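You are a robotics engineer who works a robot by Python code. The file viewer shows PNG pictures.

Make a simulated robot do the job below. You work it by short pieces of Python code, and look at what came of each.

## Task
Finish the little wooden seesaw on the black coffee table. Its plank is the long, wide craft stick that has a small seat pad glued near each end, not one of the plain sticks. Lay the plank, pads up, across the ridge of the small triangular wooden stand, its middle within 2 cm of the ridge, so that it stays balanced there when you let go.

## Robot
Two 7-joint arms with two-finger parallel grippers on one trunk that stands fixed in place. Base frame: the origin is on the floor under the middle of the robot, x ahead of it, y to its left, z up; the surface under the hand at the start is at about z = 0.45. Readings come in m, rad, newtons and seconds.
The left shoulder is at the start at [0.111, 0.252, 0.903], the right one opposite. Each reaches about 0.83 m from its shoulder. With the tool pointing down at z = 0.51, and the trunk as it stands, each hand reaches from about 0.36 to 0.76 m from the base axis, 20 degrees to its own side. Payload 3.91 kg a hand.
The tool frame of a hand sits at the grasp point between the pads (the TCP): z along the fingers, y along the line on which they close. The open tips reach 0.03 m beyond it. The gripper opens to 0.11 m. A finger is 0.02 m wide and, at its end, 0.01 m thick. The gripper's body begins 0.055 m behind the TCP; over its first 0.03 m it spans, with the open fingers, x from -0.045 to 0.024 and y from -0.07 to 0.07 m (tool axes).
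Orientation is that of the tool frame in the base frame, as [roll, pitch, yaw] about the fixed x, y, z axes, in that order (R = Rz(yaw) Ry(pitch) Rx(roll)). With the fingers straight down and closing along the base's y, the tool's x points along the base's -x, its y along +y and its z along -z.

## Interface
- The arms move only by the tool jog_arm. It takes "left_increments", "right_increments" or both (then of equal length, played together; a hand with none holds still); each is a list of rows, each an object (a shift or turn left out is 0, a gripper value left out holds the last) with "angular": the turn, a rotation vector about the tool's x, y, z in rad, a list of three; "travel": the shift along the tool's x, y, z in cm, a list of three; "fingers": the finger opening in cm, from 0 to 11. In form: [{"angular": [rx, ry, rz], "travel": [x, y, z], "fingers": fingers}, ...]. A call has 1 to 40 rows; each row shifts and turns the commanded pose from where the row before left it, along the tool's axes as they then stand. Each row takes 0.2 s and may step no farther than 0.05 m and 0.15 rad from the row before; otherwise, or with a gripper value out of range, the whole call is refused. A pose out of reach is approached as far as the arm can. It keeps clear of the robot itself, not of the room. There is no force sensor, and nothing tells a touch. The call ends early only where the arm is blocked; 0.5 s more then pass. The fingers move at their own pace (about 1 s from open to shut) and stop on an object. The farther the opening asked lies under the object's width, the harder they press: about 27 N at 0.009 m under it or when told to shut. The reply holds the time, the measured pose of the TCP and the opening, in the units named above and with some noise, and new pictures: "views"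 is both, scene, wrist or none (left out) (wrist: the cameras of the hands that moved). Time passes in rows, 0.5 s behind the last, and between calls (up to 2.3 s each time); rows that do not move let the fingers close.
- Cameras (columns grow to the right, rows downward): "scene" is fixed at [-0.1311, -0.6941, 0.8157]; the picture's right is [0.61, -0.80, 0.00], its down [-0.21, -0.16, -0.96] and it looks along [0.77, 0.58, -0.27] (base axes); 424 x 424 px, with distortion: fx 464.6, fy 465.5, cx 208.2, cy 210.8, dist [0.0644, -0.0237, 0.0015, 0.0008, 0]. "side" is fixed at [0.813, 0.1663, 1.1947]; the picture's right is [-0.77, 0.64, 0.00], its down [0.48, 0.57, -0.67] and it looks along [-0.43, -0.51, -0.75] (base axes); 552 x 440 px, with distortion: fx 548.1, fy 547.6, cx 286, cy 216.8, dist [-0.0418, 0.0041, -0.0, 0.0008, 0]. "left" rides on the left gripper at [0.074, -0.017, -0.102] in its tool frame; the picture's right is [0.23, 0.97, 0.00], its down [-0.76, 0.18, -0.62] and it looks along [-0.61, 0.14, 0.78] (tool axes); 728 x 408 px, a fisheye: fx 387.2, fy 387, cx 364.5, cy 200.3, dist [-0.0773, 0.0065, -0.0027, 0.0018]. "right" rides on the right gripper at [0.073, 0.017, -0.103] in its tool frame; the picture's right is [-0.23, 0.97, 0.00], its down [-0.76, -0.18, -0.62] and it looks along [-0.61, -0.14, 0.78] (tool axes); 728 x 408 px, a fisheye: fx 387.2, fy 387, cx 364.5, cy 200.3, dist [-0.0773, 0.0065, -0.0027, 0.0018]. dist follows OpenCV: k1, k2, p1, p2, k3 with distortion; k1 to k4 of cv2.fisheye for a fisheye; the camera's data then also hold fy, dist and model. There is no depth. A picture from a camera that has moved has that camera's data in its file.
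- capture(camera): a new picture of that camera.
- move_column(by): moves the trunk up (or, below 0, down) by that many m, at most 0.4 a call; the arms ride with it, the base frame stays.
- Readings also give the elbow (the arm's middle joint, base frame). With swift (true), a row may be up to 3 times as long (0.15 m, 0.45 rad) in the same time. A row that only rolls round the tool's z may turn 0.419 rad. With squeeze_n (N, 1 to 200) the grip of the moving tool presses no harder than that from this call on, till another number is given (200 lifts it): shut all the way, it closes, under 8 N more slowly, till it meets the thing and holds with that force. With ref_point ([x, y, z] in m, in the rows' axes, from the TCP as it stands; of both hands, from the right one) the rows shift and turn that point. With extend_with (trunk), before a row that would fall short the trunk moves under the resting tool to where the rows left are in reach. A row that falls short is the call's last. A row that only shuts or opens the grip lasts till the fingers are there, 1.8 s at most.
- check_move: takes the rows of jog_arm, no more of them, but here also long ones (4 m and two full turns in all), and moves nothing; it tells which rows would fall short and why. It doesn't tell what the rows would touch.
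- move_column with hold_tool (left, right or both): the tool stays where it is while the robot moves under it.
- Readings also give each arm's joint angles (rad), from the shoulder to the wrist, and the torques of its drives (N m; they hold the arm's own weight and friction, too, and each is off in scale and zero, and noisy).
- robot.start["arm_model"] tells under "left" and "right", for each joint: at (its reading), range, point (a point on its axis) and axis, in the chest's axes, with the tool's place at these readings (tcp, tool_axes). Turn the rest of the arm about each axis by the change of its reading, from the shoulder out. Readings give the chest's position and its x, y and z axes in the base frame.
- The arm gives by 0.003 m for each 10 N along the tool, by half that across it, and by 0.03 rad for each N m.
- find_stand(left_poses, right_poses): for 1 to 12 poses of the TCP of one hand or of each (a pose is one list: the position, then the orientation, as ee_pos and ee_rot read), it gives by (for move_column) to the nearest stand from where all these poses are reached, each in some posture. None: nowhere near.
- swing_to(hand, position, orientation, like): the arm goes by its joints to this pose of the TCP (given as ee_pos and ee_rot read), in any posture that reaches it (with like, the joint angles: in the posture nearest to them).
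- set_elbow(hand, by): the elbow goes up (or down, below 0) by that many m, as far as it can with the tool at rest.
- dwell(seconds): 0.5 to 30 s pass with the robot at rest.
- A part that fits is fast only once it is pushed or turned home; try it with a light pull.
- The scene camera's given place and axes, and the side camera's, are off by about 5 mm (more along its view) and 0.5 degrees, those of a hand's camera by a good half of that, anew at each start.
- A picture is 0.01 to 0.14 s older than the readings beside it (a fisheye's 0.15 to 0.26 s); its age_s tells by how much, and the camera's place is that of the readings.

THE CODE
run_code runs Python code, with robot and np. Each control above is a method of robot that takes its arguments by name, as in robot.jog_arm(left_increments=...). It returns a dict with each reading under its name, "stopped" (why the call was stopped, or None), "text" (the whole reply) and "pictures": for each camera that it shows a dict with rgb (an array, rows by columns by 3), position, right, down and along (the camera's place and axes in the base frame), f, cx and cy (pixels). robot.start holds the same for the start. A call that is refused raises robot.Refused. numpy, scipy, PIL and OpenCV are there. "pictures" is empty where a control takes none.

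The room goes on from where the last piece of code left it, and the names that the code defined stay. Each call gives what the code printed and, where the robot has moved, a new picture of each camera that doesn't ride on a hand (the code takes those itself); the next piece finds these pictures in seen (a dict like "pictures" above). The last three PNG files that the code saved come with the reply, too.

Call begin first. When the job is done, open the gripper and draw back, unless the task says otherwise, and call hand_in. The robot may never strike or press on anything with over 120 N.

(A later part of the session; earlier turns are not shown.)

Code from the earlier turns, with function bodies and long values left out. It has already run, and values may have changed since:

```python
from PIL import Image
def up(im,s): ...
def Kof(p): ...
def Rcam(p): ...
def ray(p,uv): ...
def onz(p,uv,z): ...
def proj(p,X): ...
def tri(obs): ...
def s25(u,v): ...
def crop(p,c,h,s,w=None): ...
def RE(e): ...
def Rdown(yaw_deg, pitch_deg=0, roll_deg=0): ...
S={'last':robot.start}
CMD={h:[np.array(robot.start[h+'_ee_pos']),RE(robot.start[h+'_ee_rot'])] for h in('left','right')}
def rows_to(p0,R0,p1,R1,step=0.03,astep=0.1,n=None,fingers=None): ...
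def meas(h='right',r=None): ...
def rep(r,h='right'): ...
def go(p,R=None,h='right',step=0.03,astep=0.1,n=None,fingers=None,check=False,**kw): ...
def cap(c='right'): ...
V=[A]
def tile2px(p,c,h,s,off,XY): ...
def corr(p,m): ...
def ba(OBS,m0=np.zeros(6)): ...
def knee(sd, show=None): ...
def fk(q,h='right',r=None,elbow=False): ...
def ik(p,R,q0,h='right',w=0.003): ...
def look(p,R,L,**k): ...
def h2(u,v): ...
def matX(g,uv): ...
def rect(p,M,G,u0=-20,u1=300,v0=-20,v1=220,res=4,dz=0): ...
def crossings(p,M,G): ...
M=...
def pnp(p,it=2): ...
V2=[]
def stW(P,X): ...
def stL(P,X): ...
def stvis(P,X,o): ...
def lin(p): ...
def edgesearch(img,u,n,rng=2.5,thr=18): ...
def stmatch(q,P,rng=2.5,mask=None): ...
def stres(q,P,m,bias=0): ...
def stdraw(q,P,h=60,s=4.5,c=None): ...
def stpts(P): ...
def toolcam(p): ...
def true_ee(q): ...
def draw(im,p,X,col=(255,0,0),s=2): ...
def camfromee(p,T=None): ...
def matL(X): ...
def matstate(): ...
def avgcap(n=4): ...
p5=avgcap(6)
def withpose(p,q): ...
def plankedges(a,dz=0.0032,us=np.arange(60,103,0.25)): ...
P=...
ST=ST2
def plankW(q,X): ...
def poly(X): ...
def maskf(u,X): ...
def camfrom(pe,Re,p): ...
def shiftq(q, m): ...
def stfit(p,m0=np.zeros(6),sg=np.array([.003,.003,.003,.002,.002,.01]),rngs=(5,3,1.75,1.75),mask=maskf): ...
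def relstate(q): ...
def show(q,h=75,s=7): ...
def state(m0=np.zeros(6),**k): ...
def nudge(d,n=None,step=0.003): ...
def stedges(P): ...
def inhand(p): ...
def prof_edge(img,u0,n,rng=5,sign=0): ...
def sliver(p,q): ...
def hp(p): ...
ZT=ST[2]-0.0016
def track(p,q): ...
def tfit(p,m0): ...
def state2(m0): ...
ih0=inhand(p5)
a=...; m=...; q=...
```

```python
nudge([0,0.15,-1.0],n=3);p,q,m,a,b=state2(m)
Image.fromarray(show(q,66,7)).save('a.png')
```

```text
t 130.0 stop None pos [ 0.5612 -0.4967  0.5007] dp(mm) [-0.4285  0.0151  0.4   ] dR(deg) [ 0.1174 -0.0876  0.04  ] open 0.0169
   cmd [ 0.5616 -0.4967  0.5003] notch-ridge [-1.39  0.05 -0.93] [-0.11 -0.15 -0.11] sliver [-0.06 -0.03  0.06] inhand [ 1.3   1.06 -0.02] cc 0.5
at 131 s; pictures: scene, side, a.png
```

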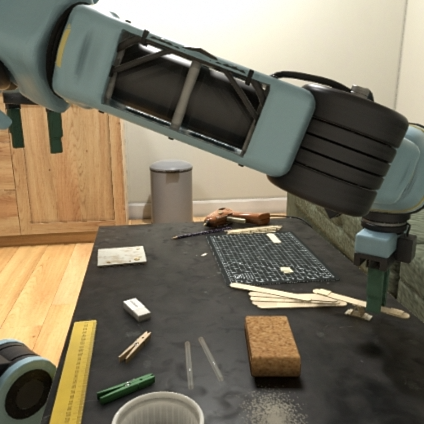

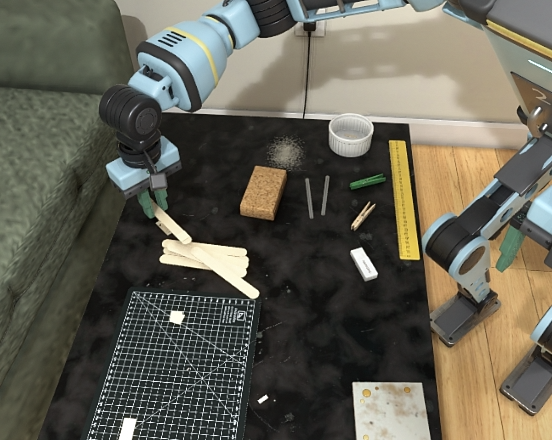

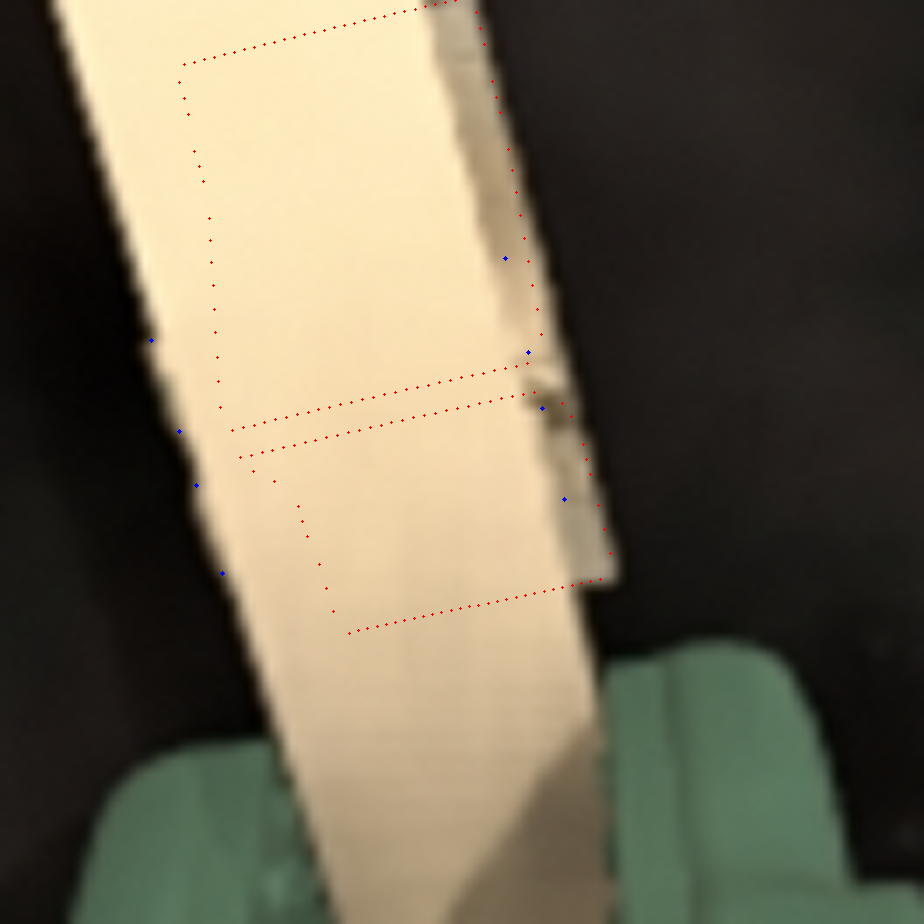

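```python
nudge([0,0,-0.6],n=2);p,q,m,a,b=state2(m)
Image.fromarray(show(q,66,7)).save('a.png')
```

```text
t 131.0 stop None pos [ 0.5611 -0.4966  0.5006] dp(mm) [-0.5285  0.1151  0.9   ] dR(deg) [ 0.1174 -0.0876  0.04  ] open 0.0169
   cmd [ 0.5616 -0.4967  0.4997] notch-ridge [-1.36  0.05 -0.89] [-0.11 -0.15 -0.11] sliver [-0.06 -0.03  0.14] inhand [ 1.3   1.05 -0.01] cc 0.51
at 132 s; pictures: scene, side, a.png
```

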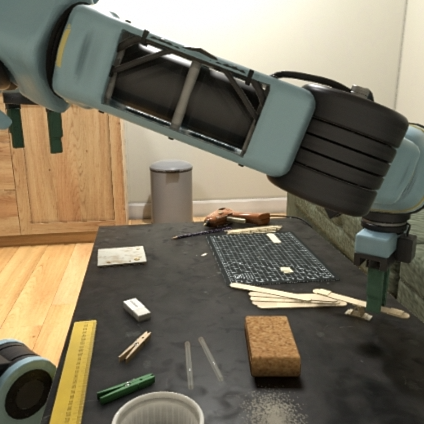

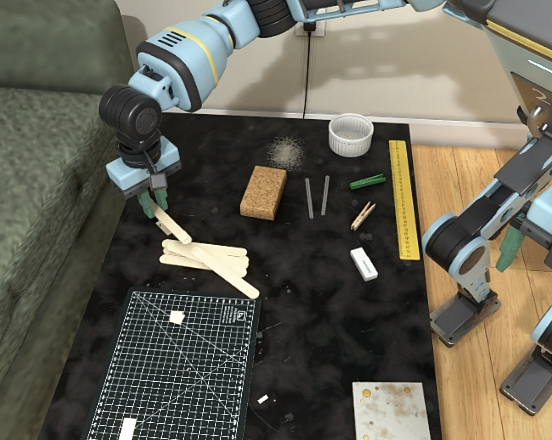

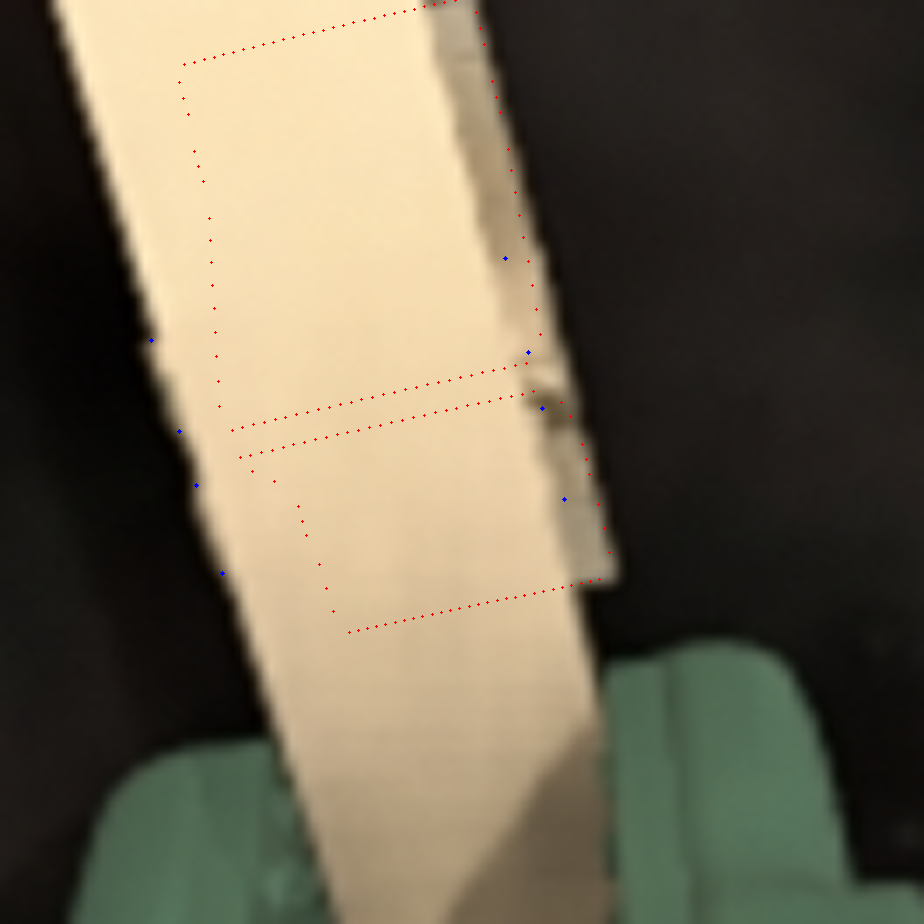

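```python
nudge([0,0,-0.4],n=2);p,q,m,a,b=state2(m)
Image.fromarray(show(q,66,7)).save('a.png')
```

```text
t 132.1 stop None pos [ 0.5621 -0.4962  0.4995] dp(mm) [0.4715 0.5151 0.2   ] dR(deg) [ 0.1174 -0.0876  0.04  ] open 0.0169
   cmd [ 0.5616 -0.4967  0.4993] notch-ridge [-1.36 -0.06 -1.88] [-0.12 -0.15 -0.12] sliver [ 0.03  0.16 -0.06] inhand [ 1.3   1.02 -0.01] cc 0.47
at 133 s; pictures: scene, side, a.png
```

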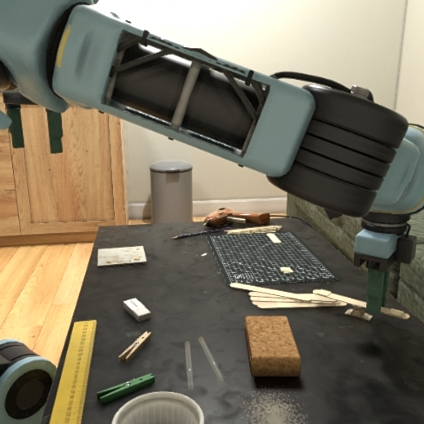

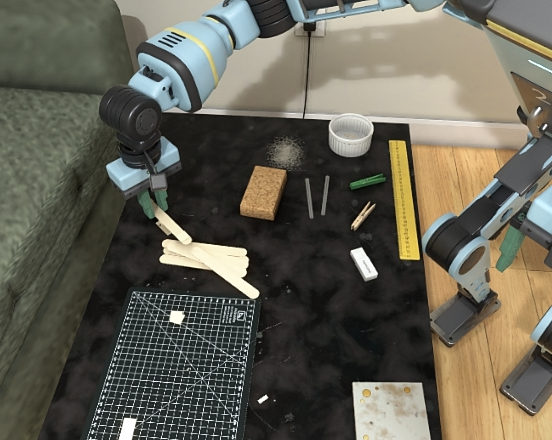

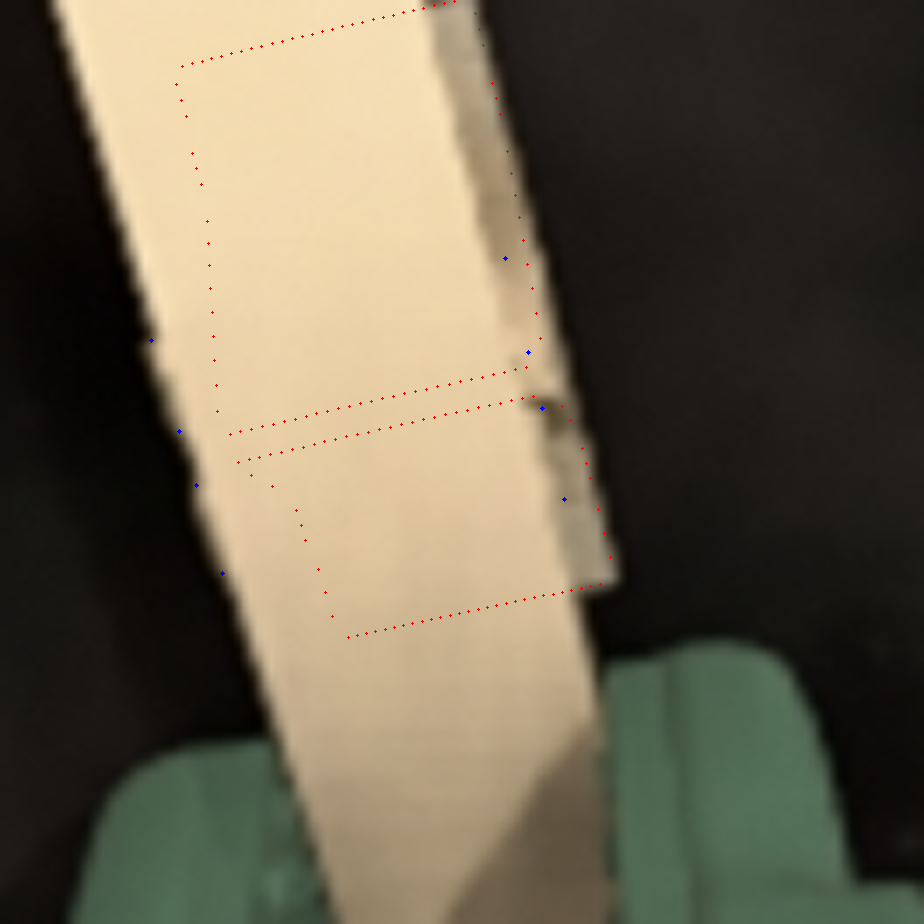

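```python
nudge([0,0,-0.5],n=2);p,q,m,a,b=state2(m)
Image.fromarray(show(q,66,7)).save('a.png')
```

```text
t 133.5 stop None pos [ 0.5608 -0.4965  0.5001] dp(mm) [-0.8285  0.2151  1.3   ] dR(deg) [ 0.1211 -0.2021  0.0399] open 0.0169
   cmd [ 0.5616 -0.4967  0.4988] notch-ridge [-1.33 -0.06 -2.52] [-0.12 -0.14 -0.11] sliver [-0.1  -0.22  0.06] inhand [1.4  1.56 0.26] cc 0.46
at 134 s; pictures: scene, side, a.png
```

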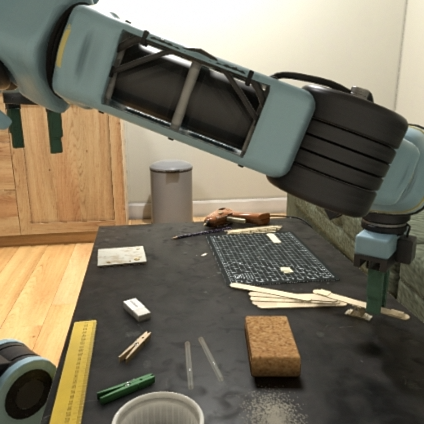

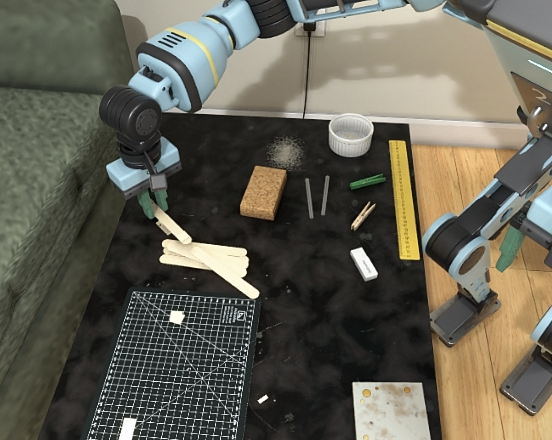

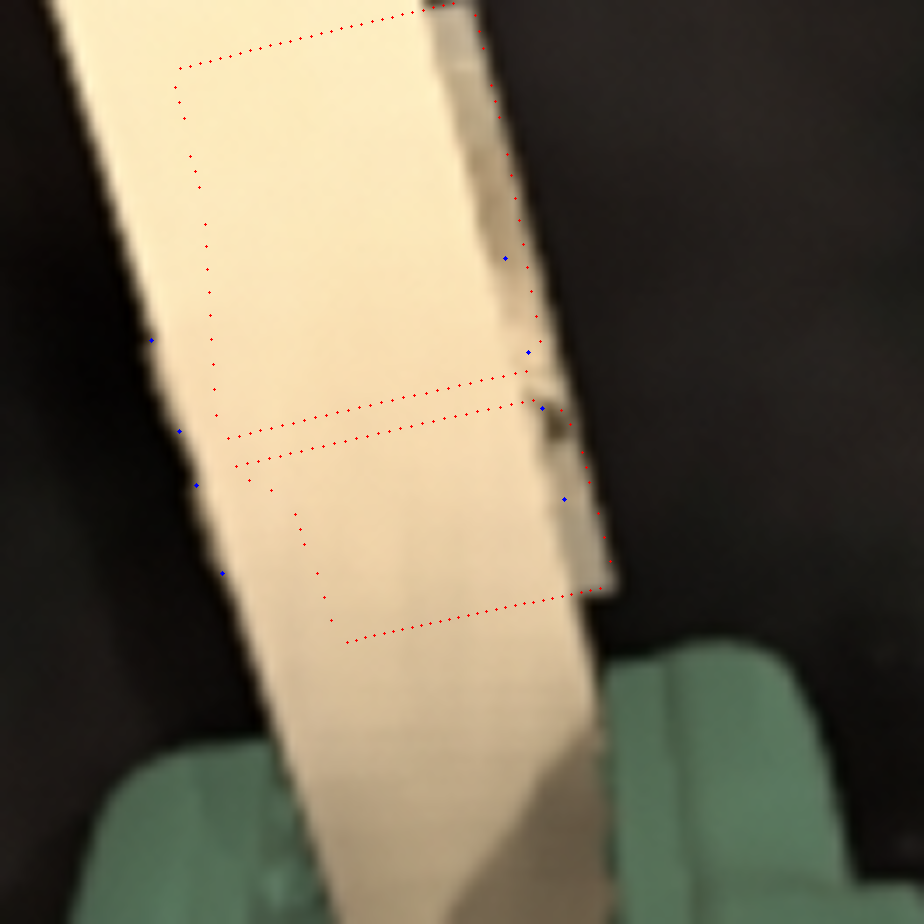

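```python
r=robot.jog_arm(right_increments=[{'fingers':2.15},{},{},{}]);S['last']=r;print(r['right_opening'])
pa=cap();print(inhand(pa))
S['last']=robot.dwell(seconds=2);pb=avgcap(2);print(inhand(pb),S['last']['right_opening'])
sc=cap('scene')
Image.fromarray(np.hstack([up(p['rgb'][:260,270:470],4),up(pb['rgb'][:260,270:470],4)])).save('a.png')
Image.fromarray(crop(sc,(360,300),40,8,64)).save('b.png')
```

```text
0.0211
[1.   0.99 0.23]
[1.1  1.07 0.19] 0.0211
at 137 s; pictures: scene, side, a.png, b.png
```

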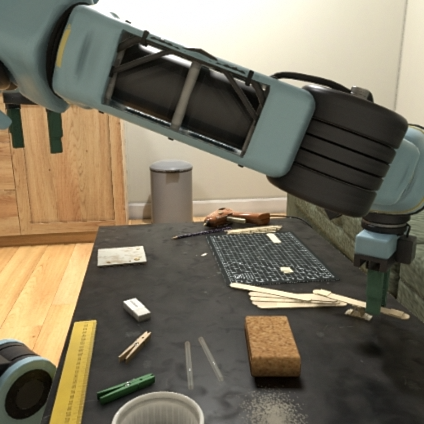

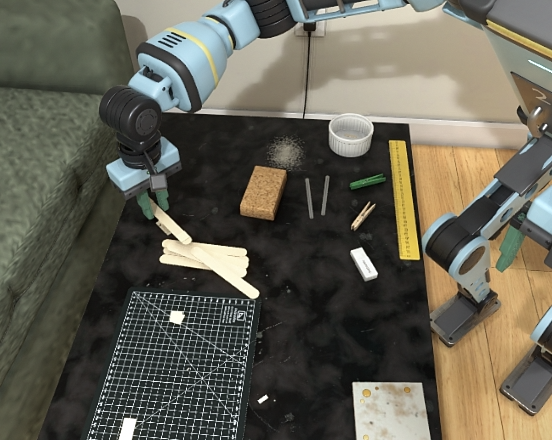

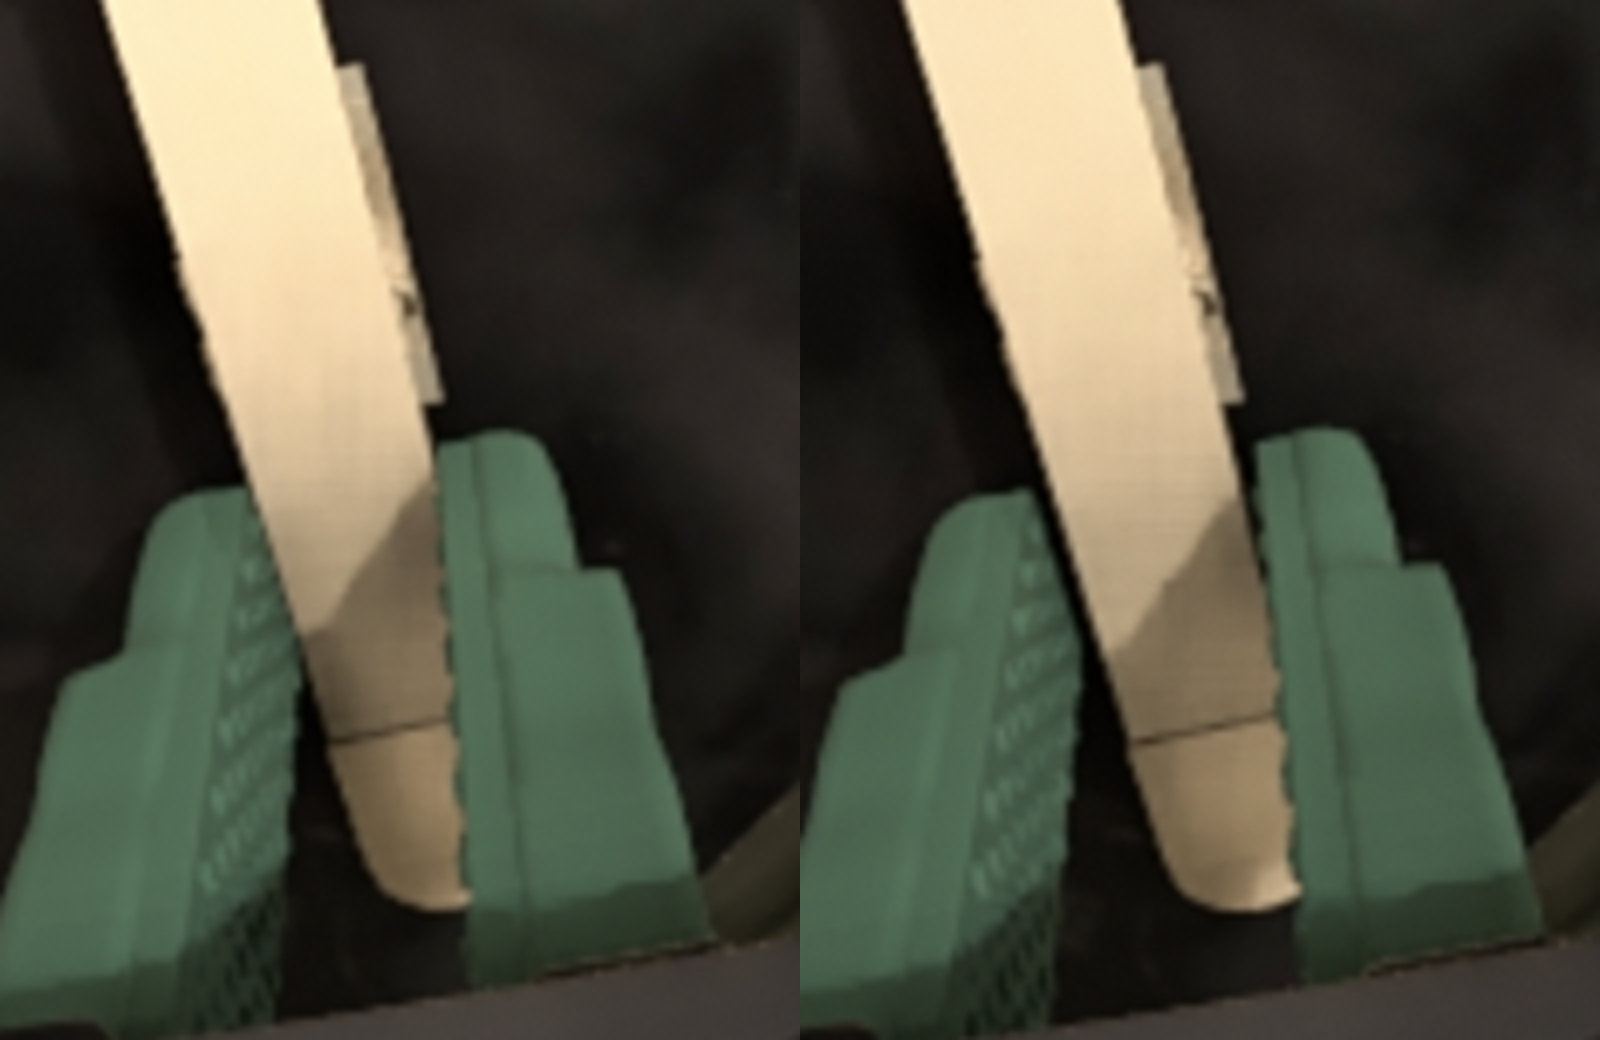

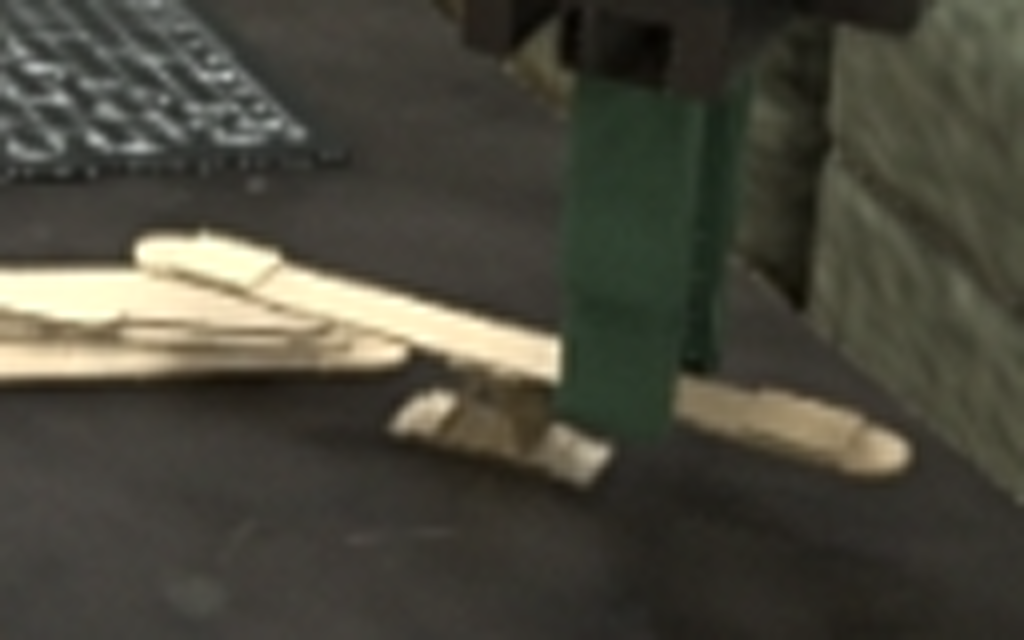

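```python
r=robot.jog_arm(right_increments=[{'fingers':6},{},{},{}]);S['last']=r;print(r['right_opening'])
c=CMD['right'][0].copy();c[2]+=0.02;go(c,step=0.004)
c=c.copy();c[2]=0.58;go(c,step=0.015,fingers=11)
go([0.545,-0.468,0.58],Rdown(0),astep=0.1)
go([0.535,-0.462,0.58],Rdown(0,-30))
pf=look([0.535,-0.462,0.545],Rdown(0,-30),V2,step=0.012)
Image.fromarray(up(pf['rgb'],2)).save('a.png')
Image.fromarray(crop(pf,proj(corr(pf,M),[0.561,-0.468,0.465])[0],70,4,200)[::-1,::-1]).save('b.png')
```

```text
0.0599
t 139.6 stop None pos [ 0.5633 -0.4957  0.5197] dp(mm) [1.6715 1.0151 0.9   ] dR(deg) [ 0.1211 -0.2021  0.0399] open 0.0599
t 141.0 stop None pos [ 0.5635 -0.4964  0.581 ] dp(mm) [1.8715 0.3151 1.    ] dR(deg) [ 0.0066 -0.2057  0.0401] open 0.1098
t 144.5 stop None pos [ 0.5452 -0.4673  0.5803] dp(mm) [0.2 0.7 0.3] dR(deg) [-0.0915 -0.1718 -0.1487] open 0.1098
t 146.2 stop None pos [ 0.5353 -0.4614  0.5805] dp(mm) [0.3 0.6 0.5] dR(deg) [ 0.0789 -0.0233 -0.4467] open 0.1098
t 147.2 stop None pos [ 0.536  -0.4598  0.5463] dp(mm) [1.  2.2 1.3] dR(deg) [ 0.0789 -0.0233 -0.4467] open 0.1098
at 148 s; pictures: scene, side, a.png, b.png
```

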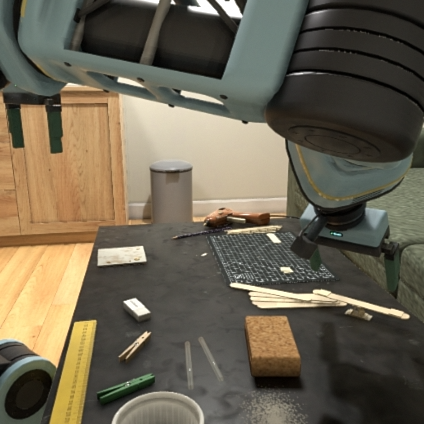

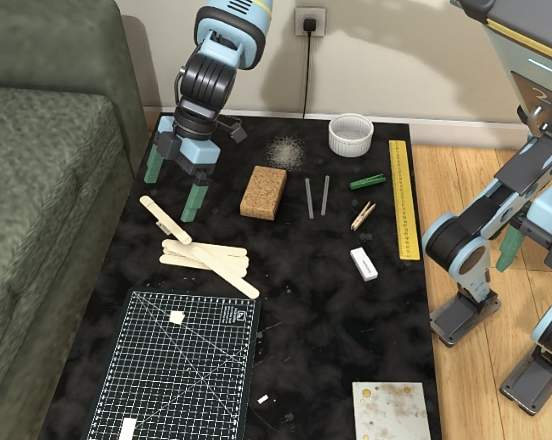

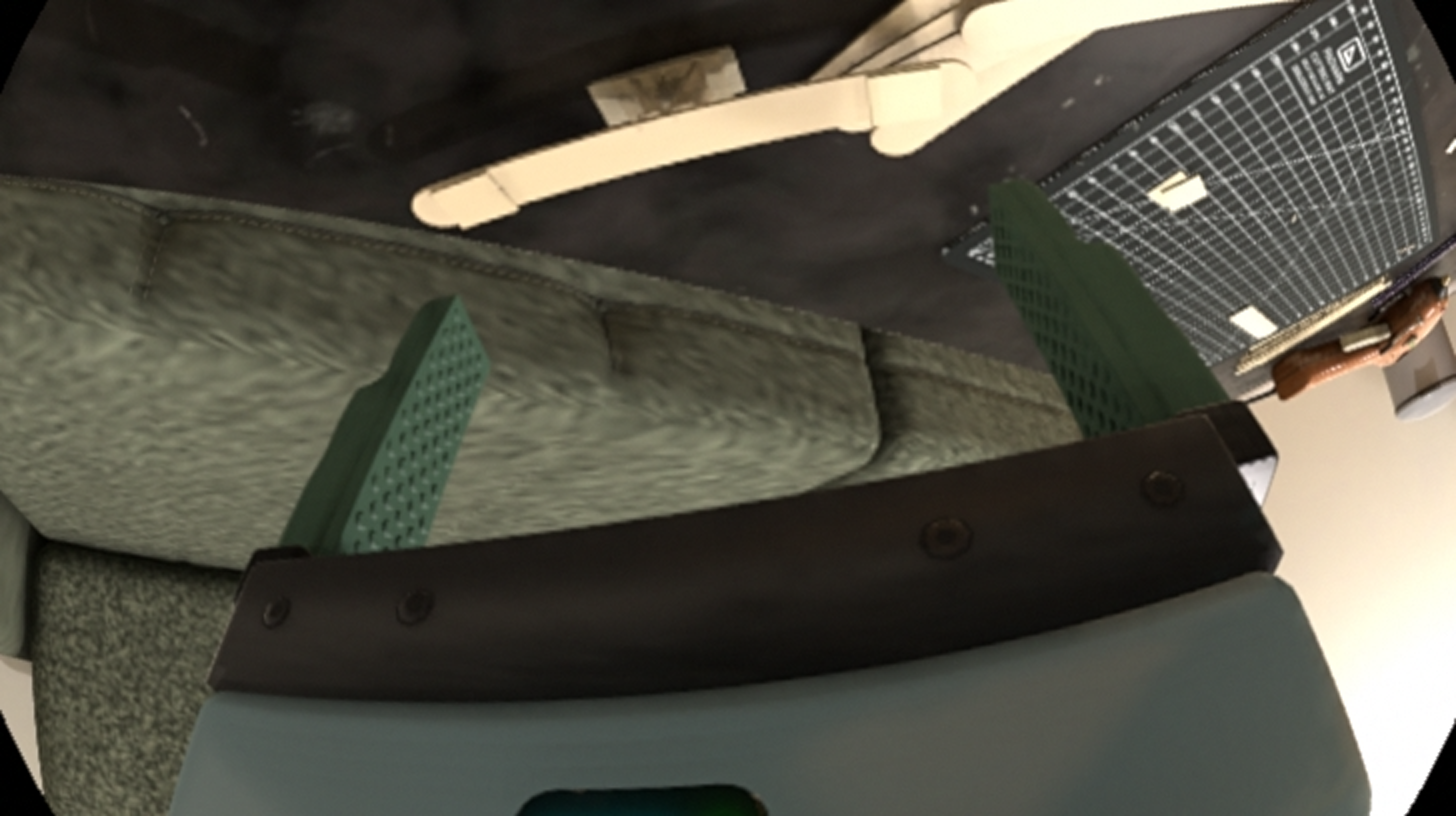

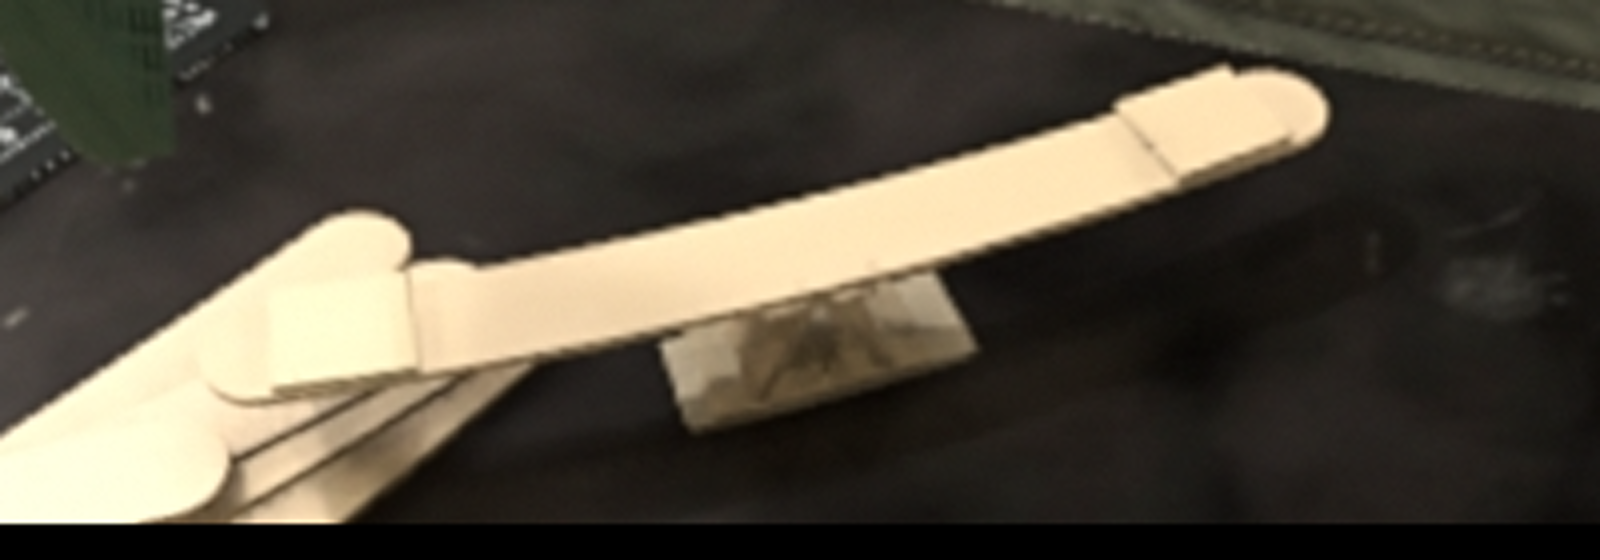

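```python
qf=camfromee(pf)
qf=stfit(pf,rngs=(5,3,2),mask=lambda u,X:(stL(ST,X)[:,2]<0.002)&(stL(ST,X)[:,0]<0.0))[0]
im=up(pf['rgb'],3).copy()
ang=np.linspace(-np.pi/2,np.pi/2,9)
out=[[-0.0013+0.00875*np.sin(t),ST[12]+s*(0.0672+0.00875*np.cos(t)),ST[11]+0.0016] for s in(-1,1) for t in ang]+[[-0.0013+r,ST[12]+s,ST[11]+0.0016] for r in(-.00875,.00875) for s in np.linspace(-.045,.045,10)]
draw(im,qf,stW(ST,np.array(out)),s=3);Image.fromarray(im[:400,550:1550]).save('a.png')
for uv in[(413,207),(976,85)]:
    o,d=ray(qf,h2(*uv));ol=stL(ST,o)[0];dl=stL(ST,o+d)[0]-ol;E=ol+dl*(-0.0013-ol[0])/dl[0];print('end: along %.1f mm, top above table %.1f mm'%(1000*(E[1]-ST[12]),1000*(E[2]+0.0016)))
X,e=tri([(corr(V[0],M),h2(987,120)),(corr(V2[0],M),h2(992,12))]);print('top stick of the pile above table',1000*(X[2]-ZT))
go([0.52,-0.46,0.62],Rdown(0,-30),step=0.02)
go([0.45,-0.42,0.72],Rdown(0),step=0.025)
s1=cap('scene');d1=cap('side')
S['last']=robot.dwell(seconds=15)
s2=cap('scene');d2=cap('side')
Image.fromarray(np.vstack([np.hstack([crop(s1,(360,305),36,6,64),crop(s2,(360,305),36,6,64)]),np.hstack([crop(d1,(180,230),45,6,64),crop(d2,(180,230),45,6,64)])])).save('b.png')
Image.fromarray(np.hstack([up(P['side']['rgb'],1.5),up(d2['rgb'],1.5)])).save('c.png')
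```

```text
end: along -77.4 mm, top above table 17.2 mm
end: along 75.4 mm, top above table 23.8 mm
top stick of the pile above table 6.582073645192366
t 148.8 stop None pos [ 0.5194 -0.4596  0.6209] dp(mm) [-0.6  0.4  0.9] dR(deg) [ 0.0789 -0.0233 -0.4467] open 0.1098
t 150.6 stop None pos [ 0.4488 -0.4197  0.7201] dp(mm) [-1.2  0.3  0.1] dR(deg) [-0.0342 -0.2865 -0.0913] open 0.1098
Traceback (most recent call last):
  File "code55", line 17, in <module>
    Image.fromarray(np.hstack([up(P['side']['rgb'],1.5),up(d2['rgb'],1.5)])).save('c.png')
                                  ~^^^^^^^^
IndexError: only integers, slices (`:`), ellipsis (`...`), numpy.newaxis (`None`) and integer or boolean arrays are valid indices
at 166 s; pictures: scene, side, a.png, b.png
```

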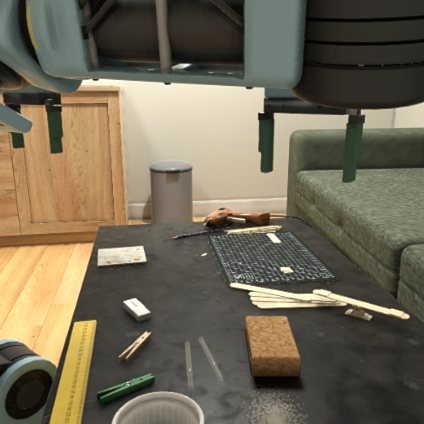

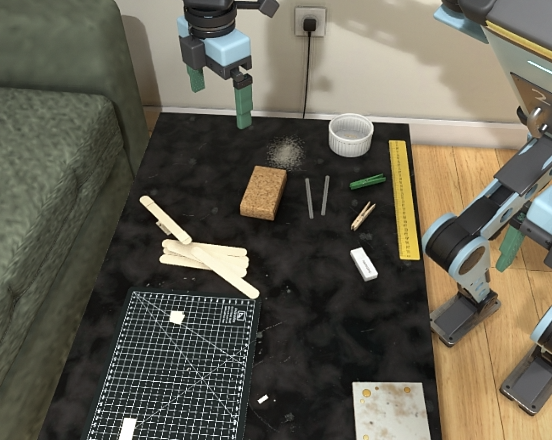

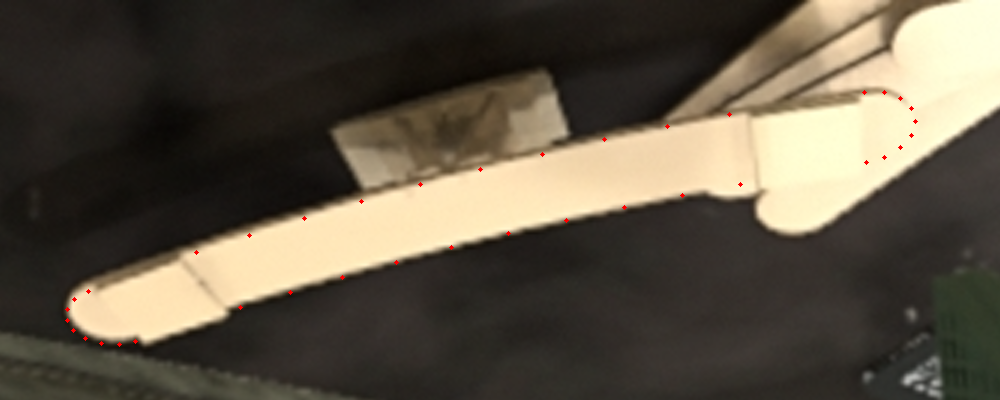

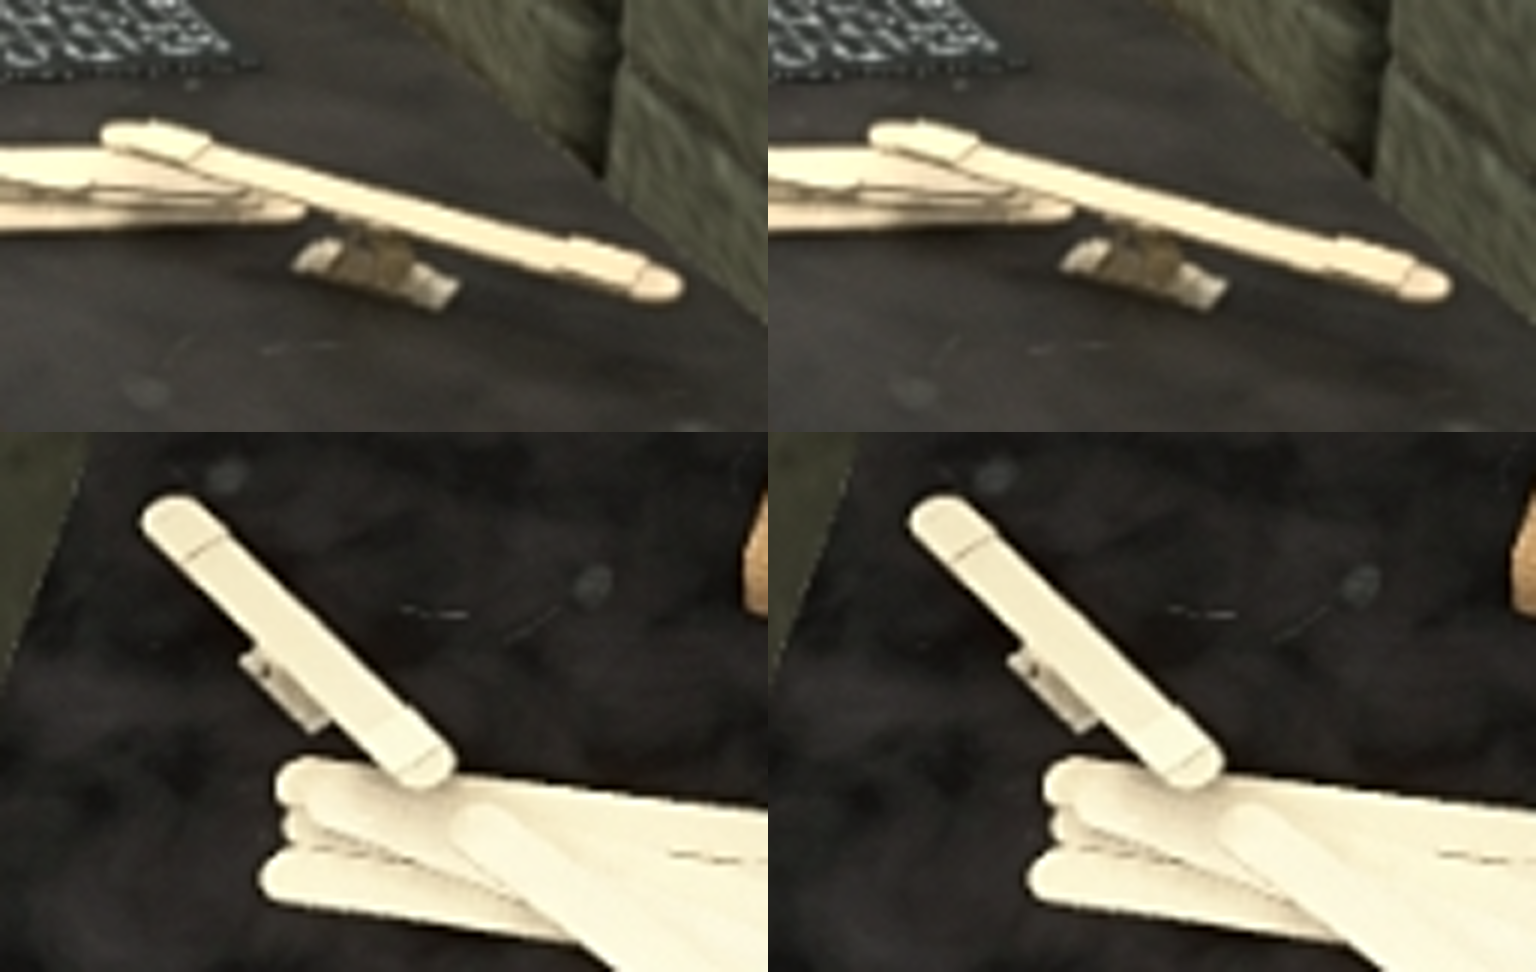

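```python
a0=robot.start['pictures']['side']['rgb'];b0=robot.start['pictures']['scene']['rgb']
Image.fromarray(np.hstack([up(a0,1.5),up(d2['rgb'],1.5)])).save('a.png')
Image.fromarray(np.hstack([up(b0[190:],2),up(s2['rgb'][190:],2)])).save('b.png')
print(S['last']['right_ee_pos'],S['last']['right_opening'],S['last']['left_ee_pos'])
```

```text
[0.449, -0.4197, 0.7199] 0.1098 [0.3796, 0.0986, 0.7226]
at 166 s; pictures: a.png, b.png
```

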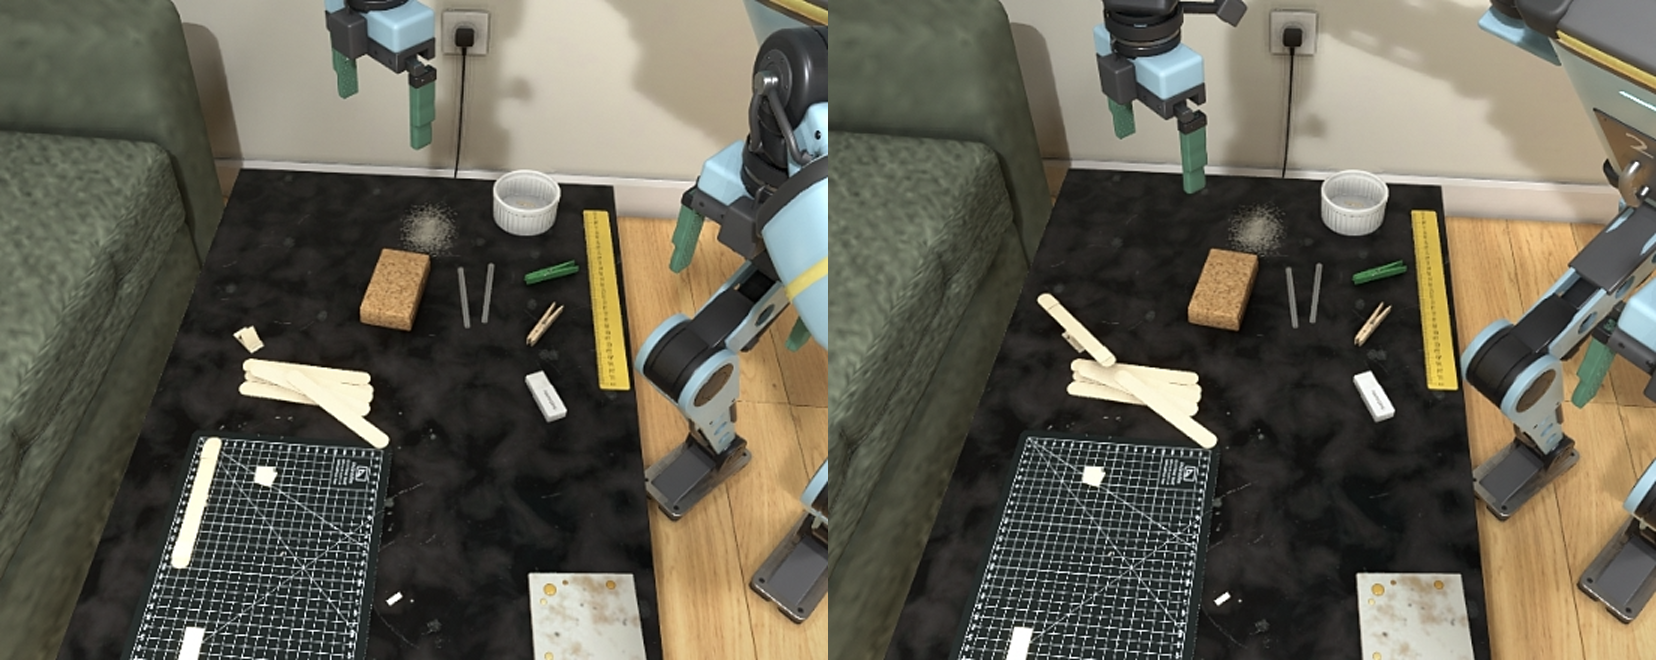

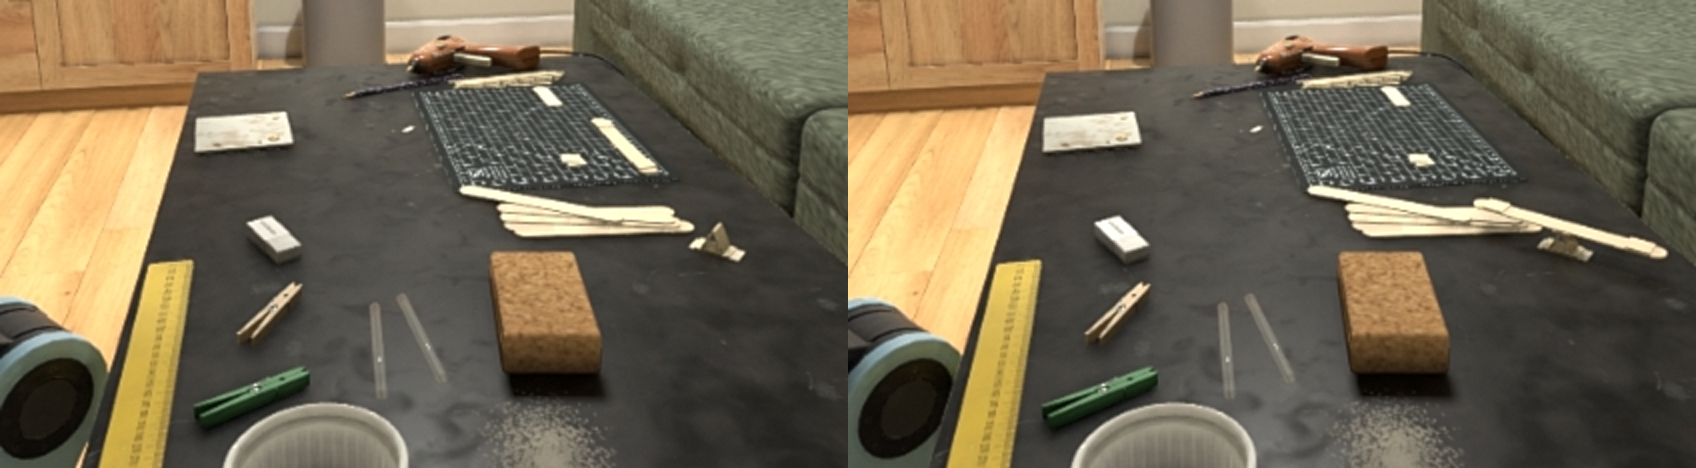

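Request:
hand_in()

```text
Handed in.
```

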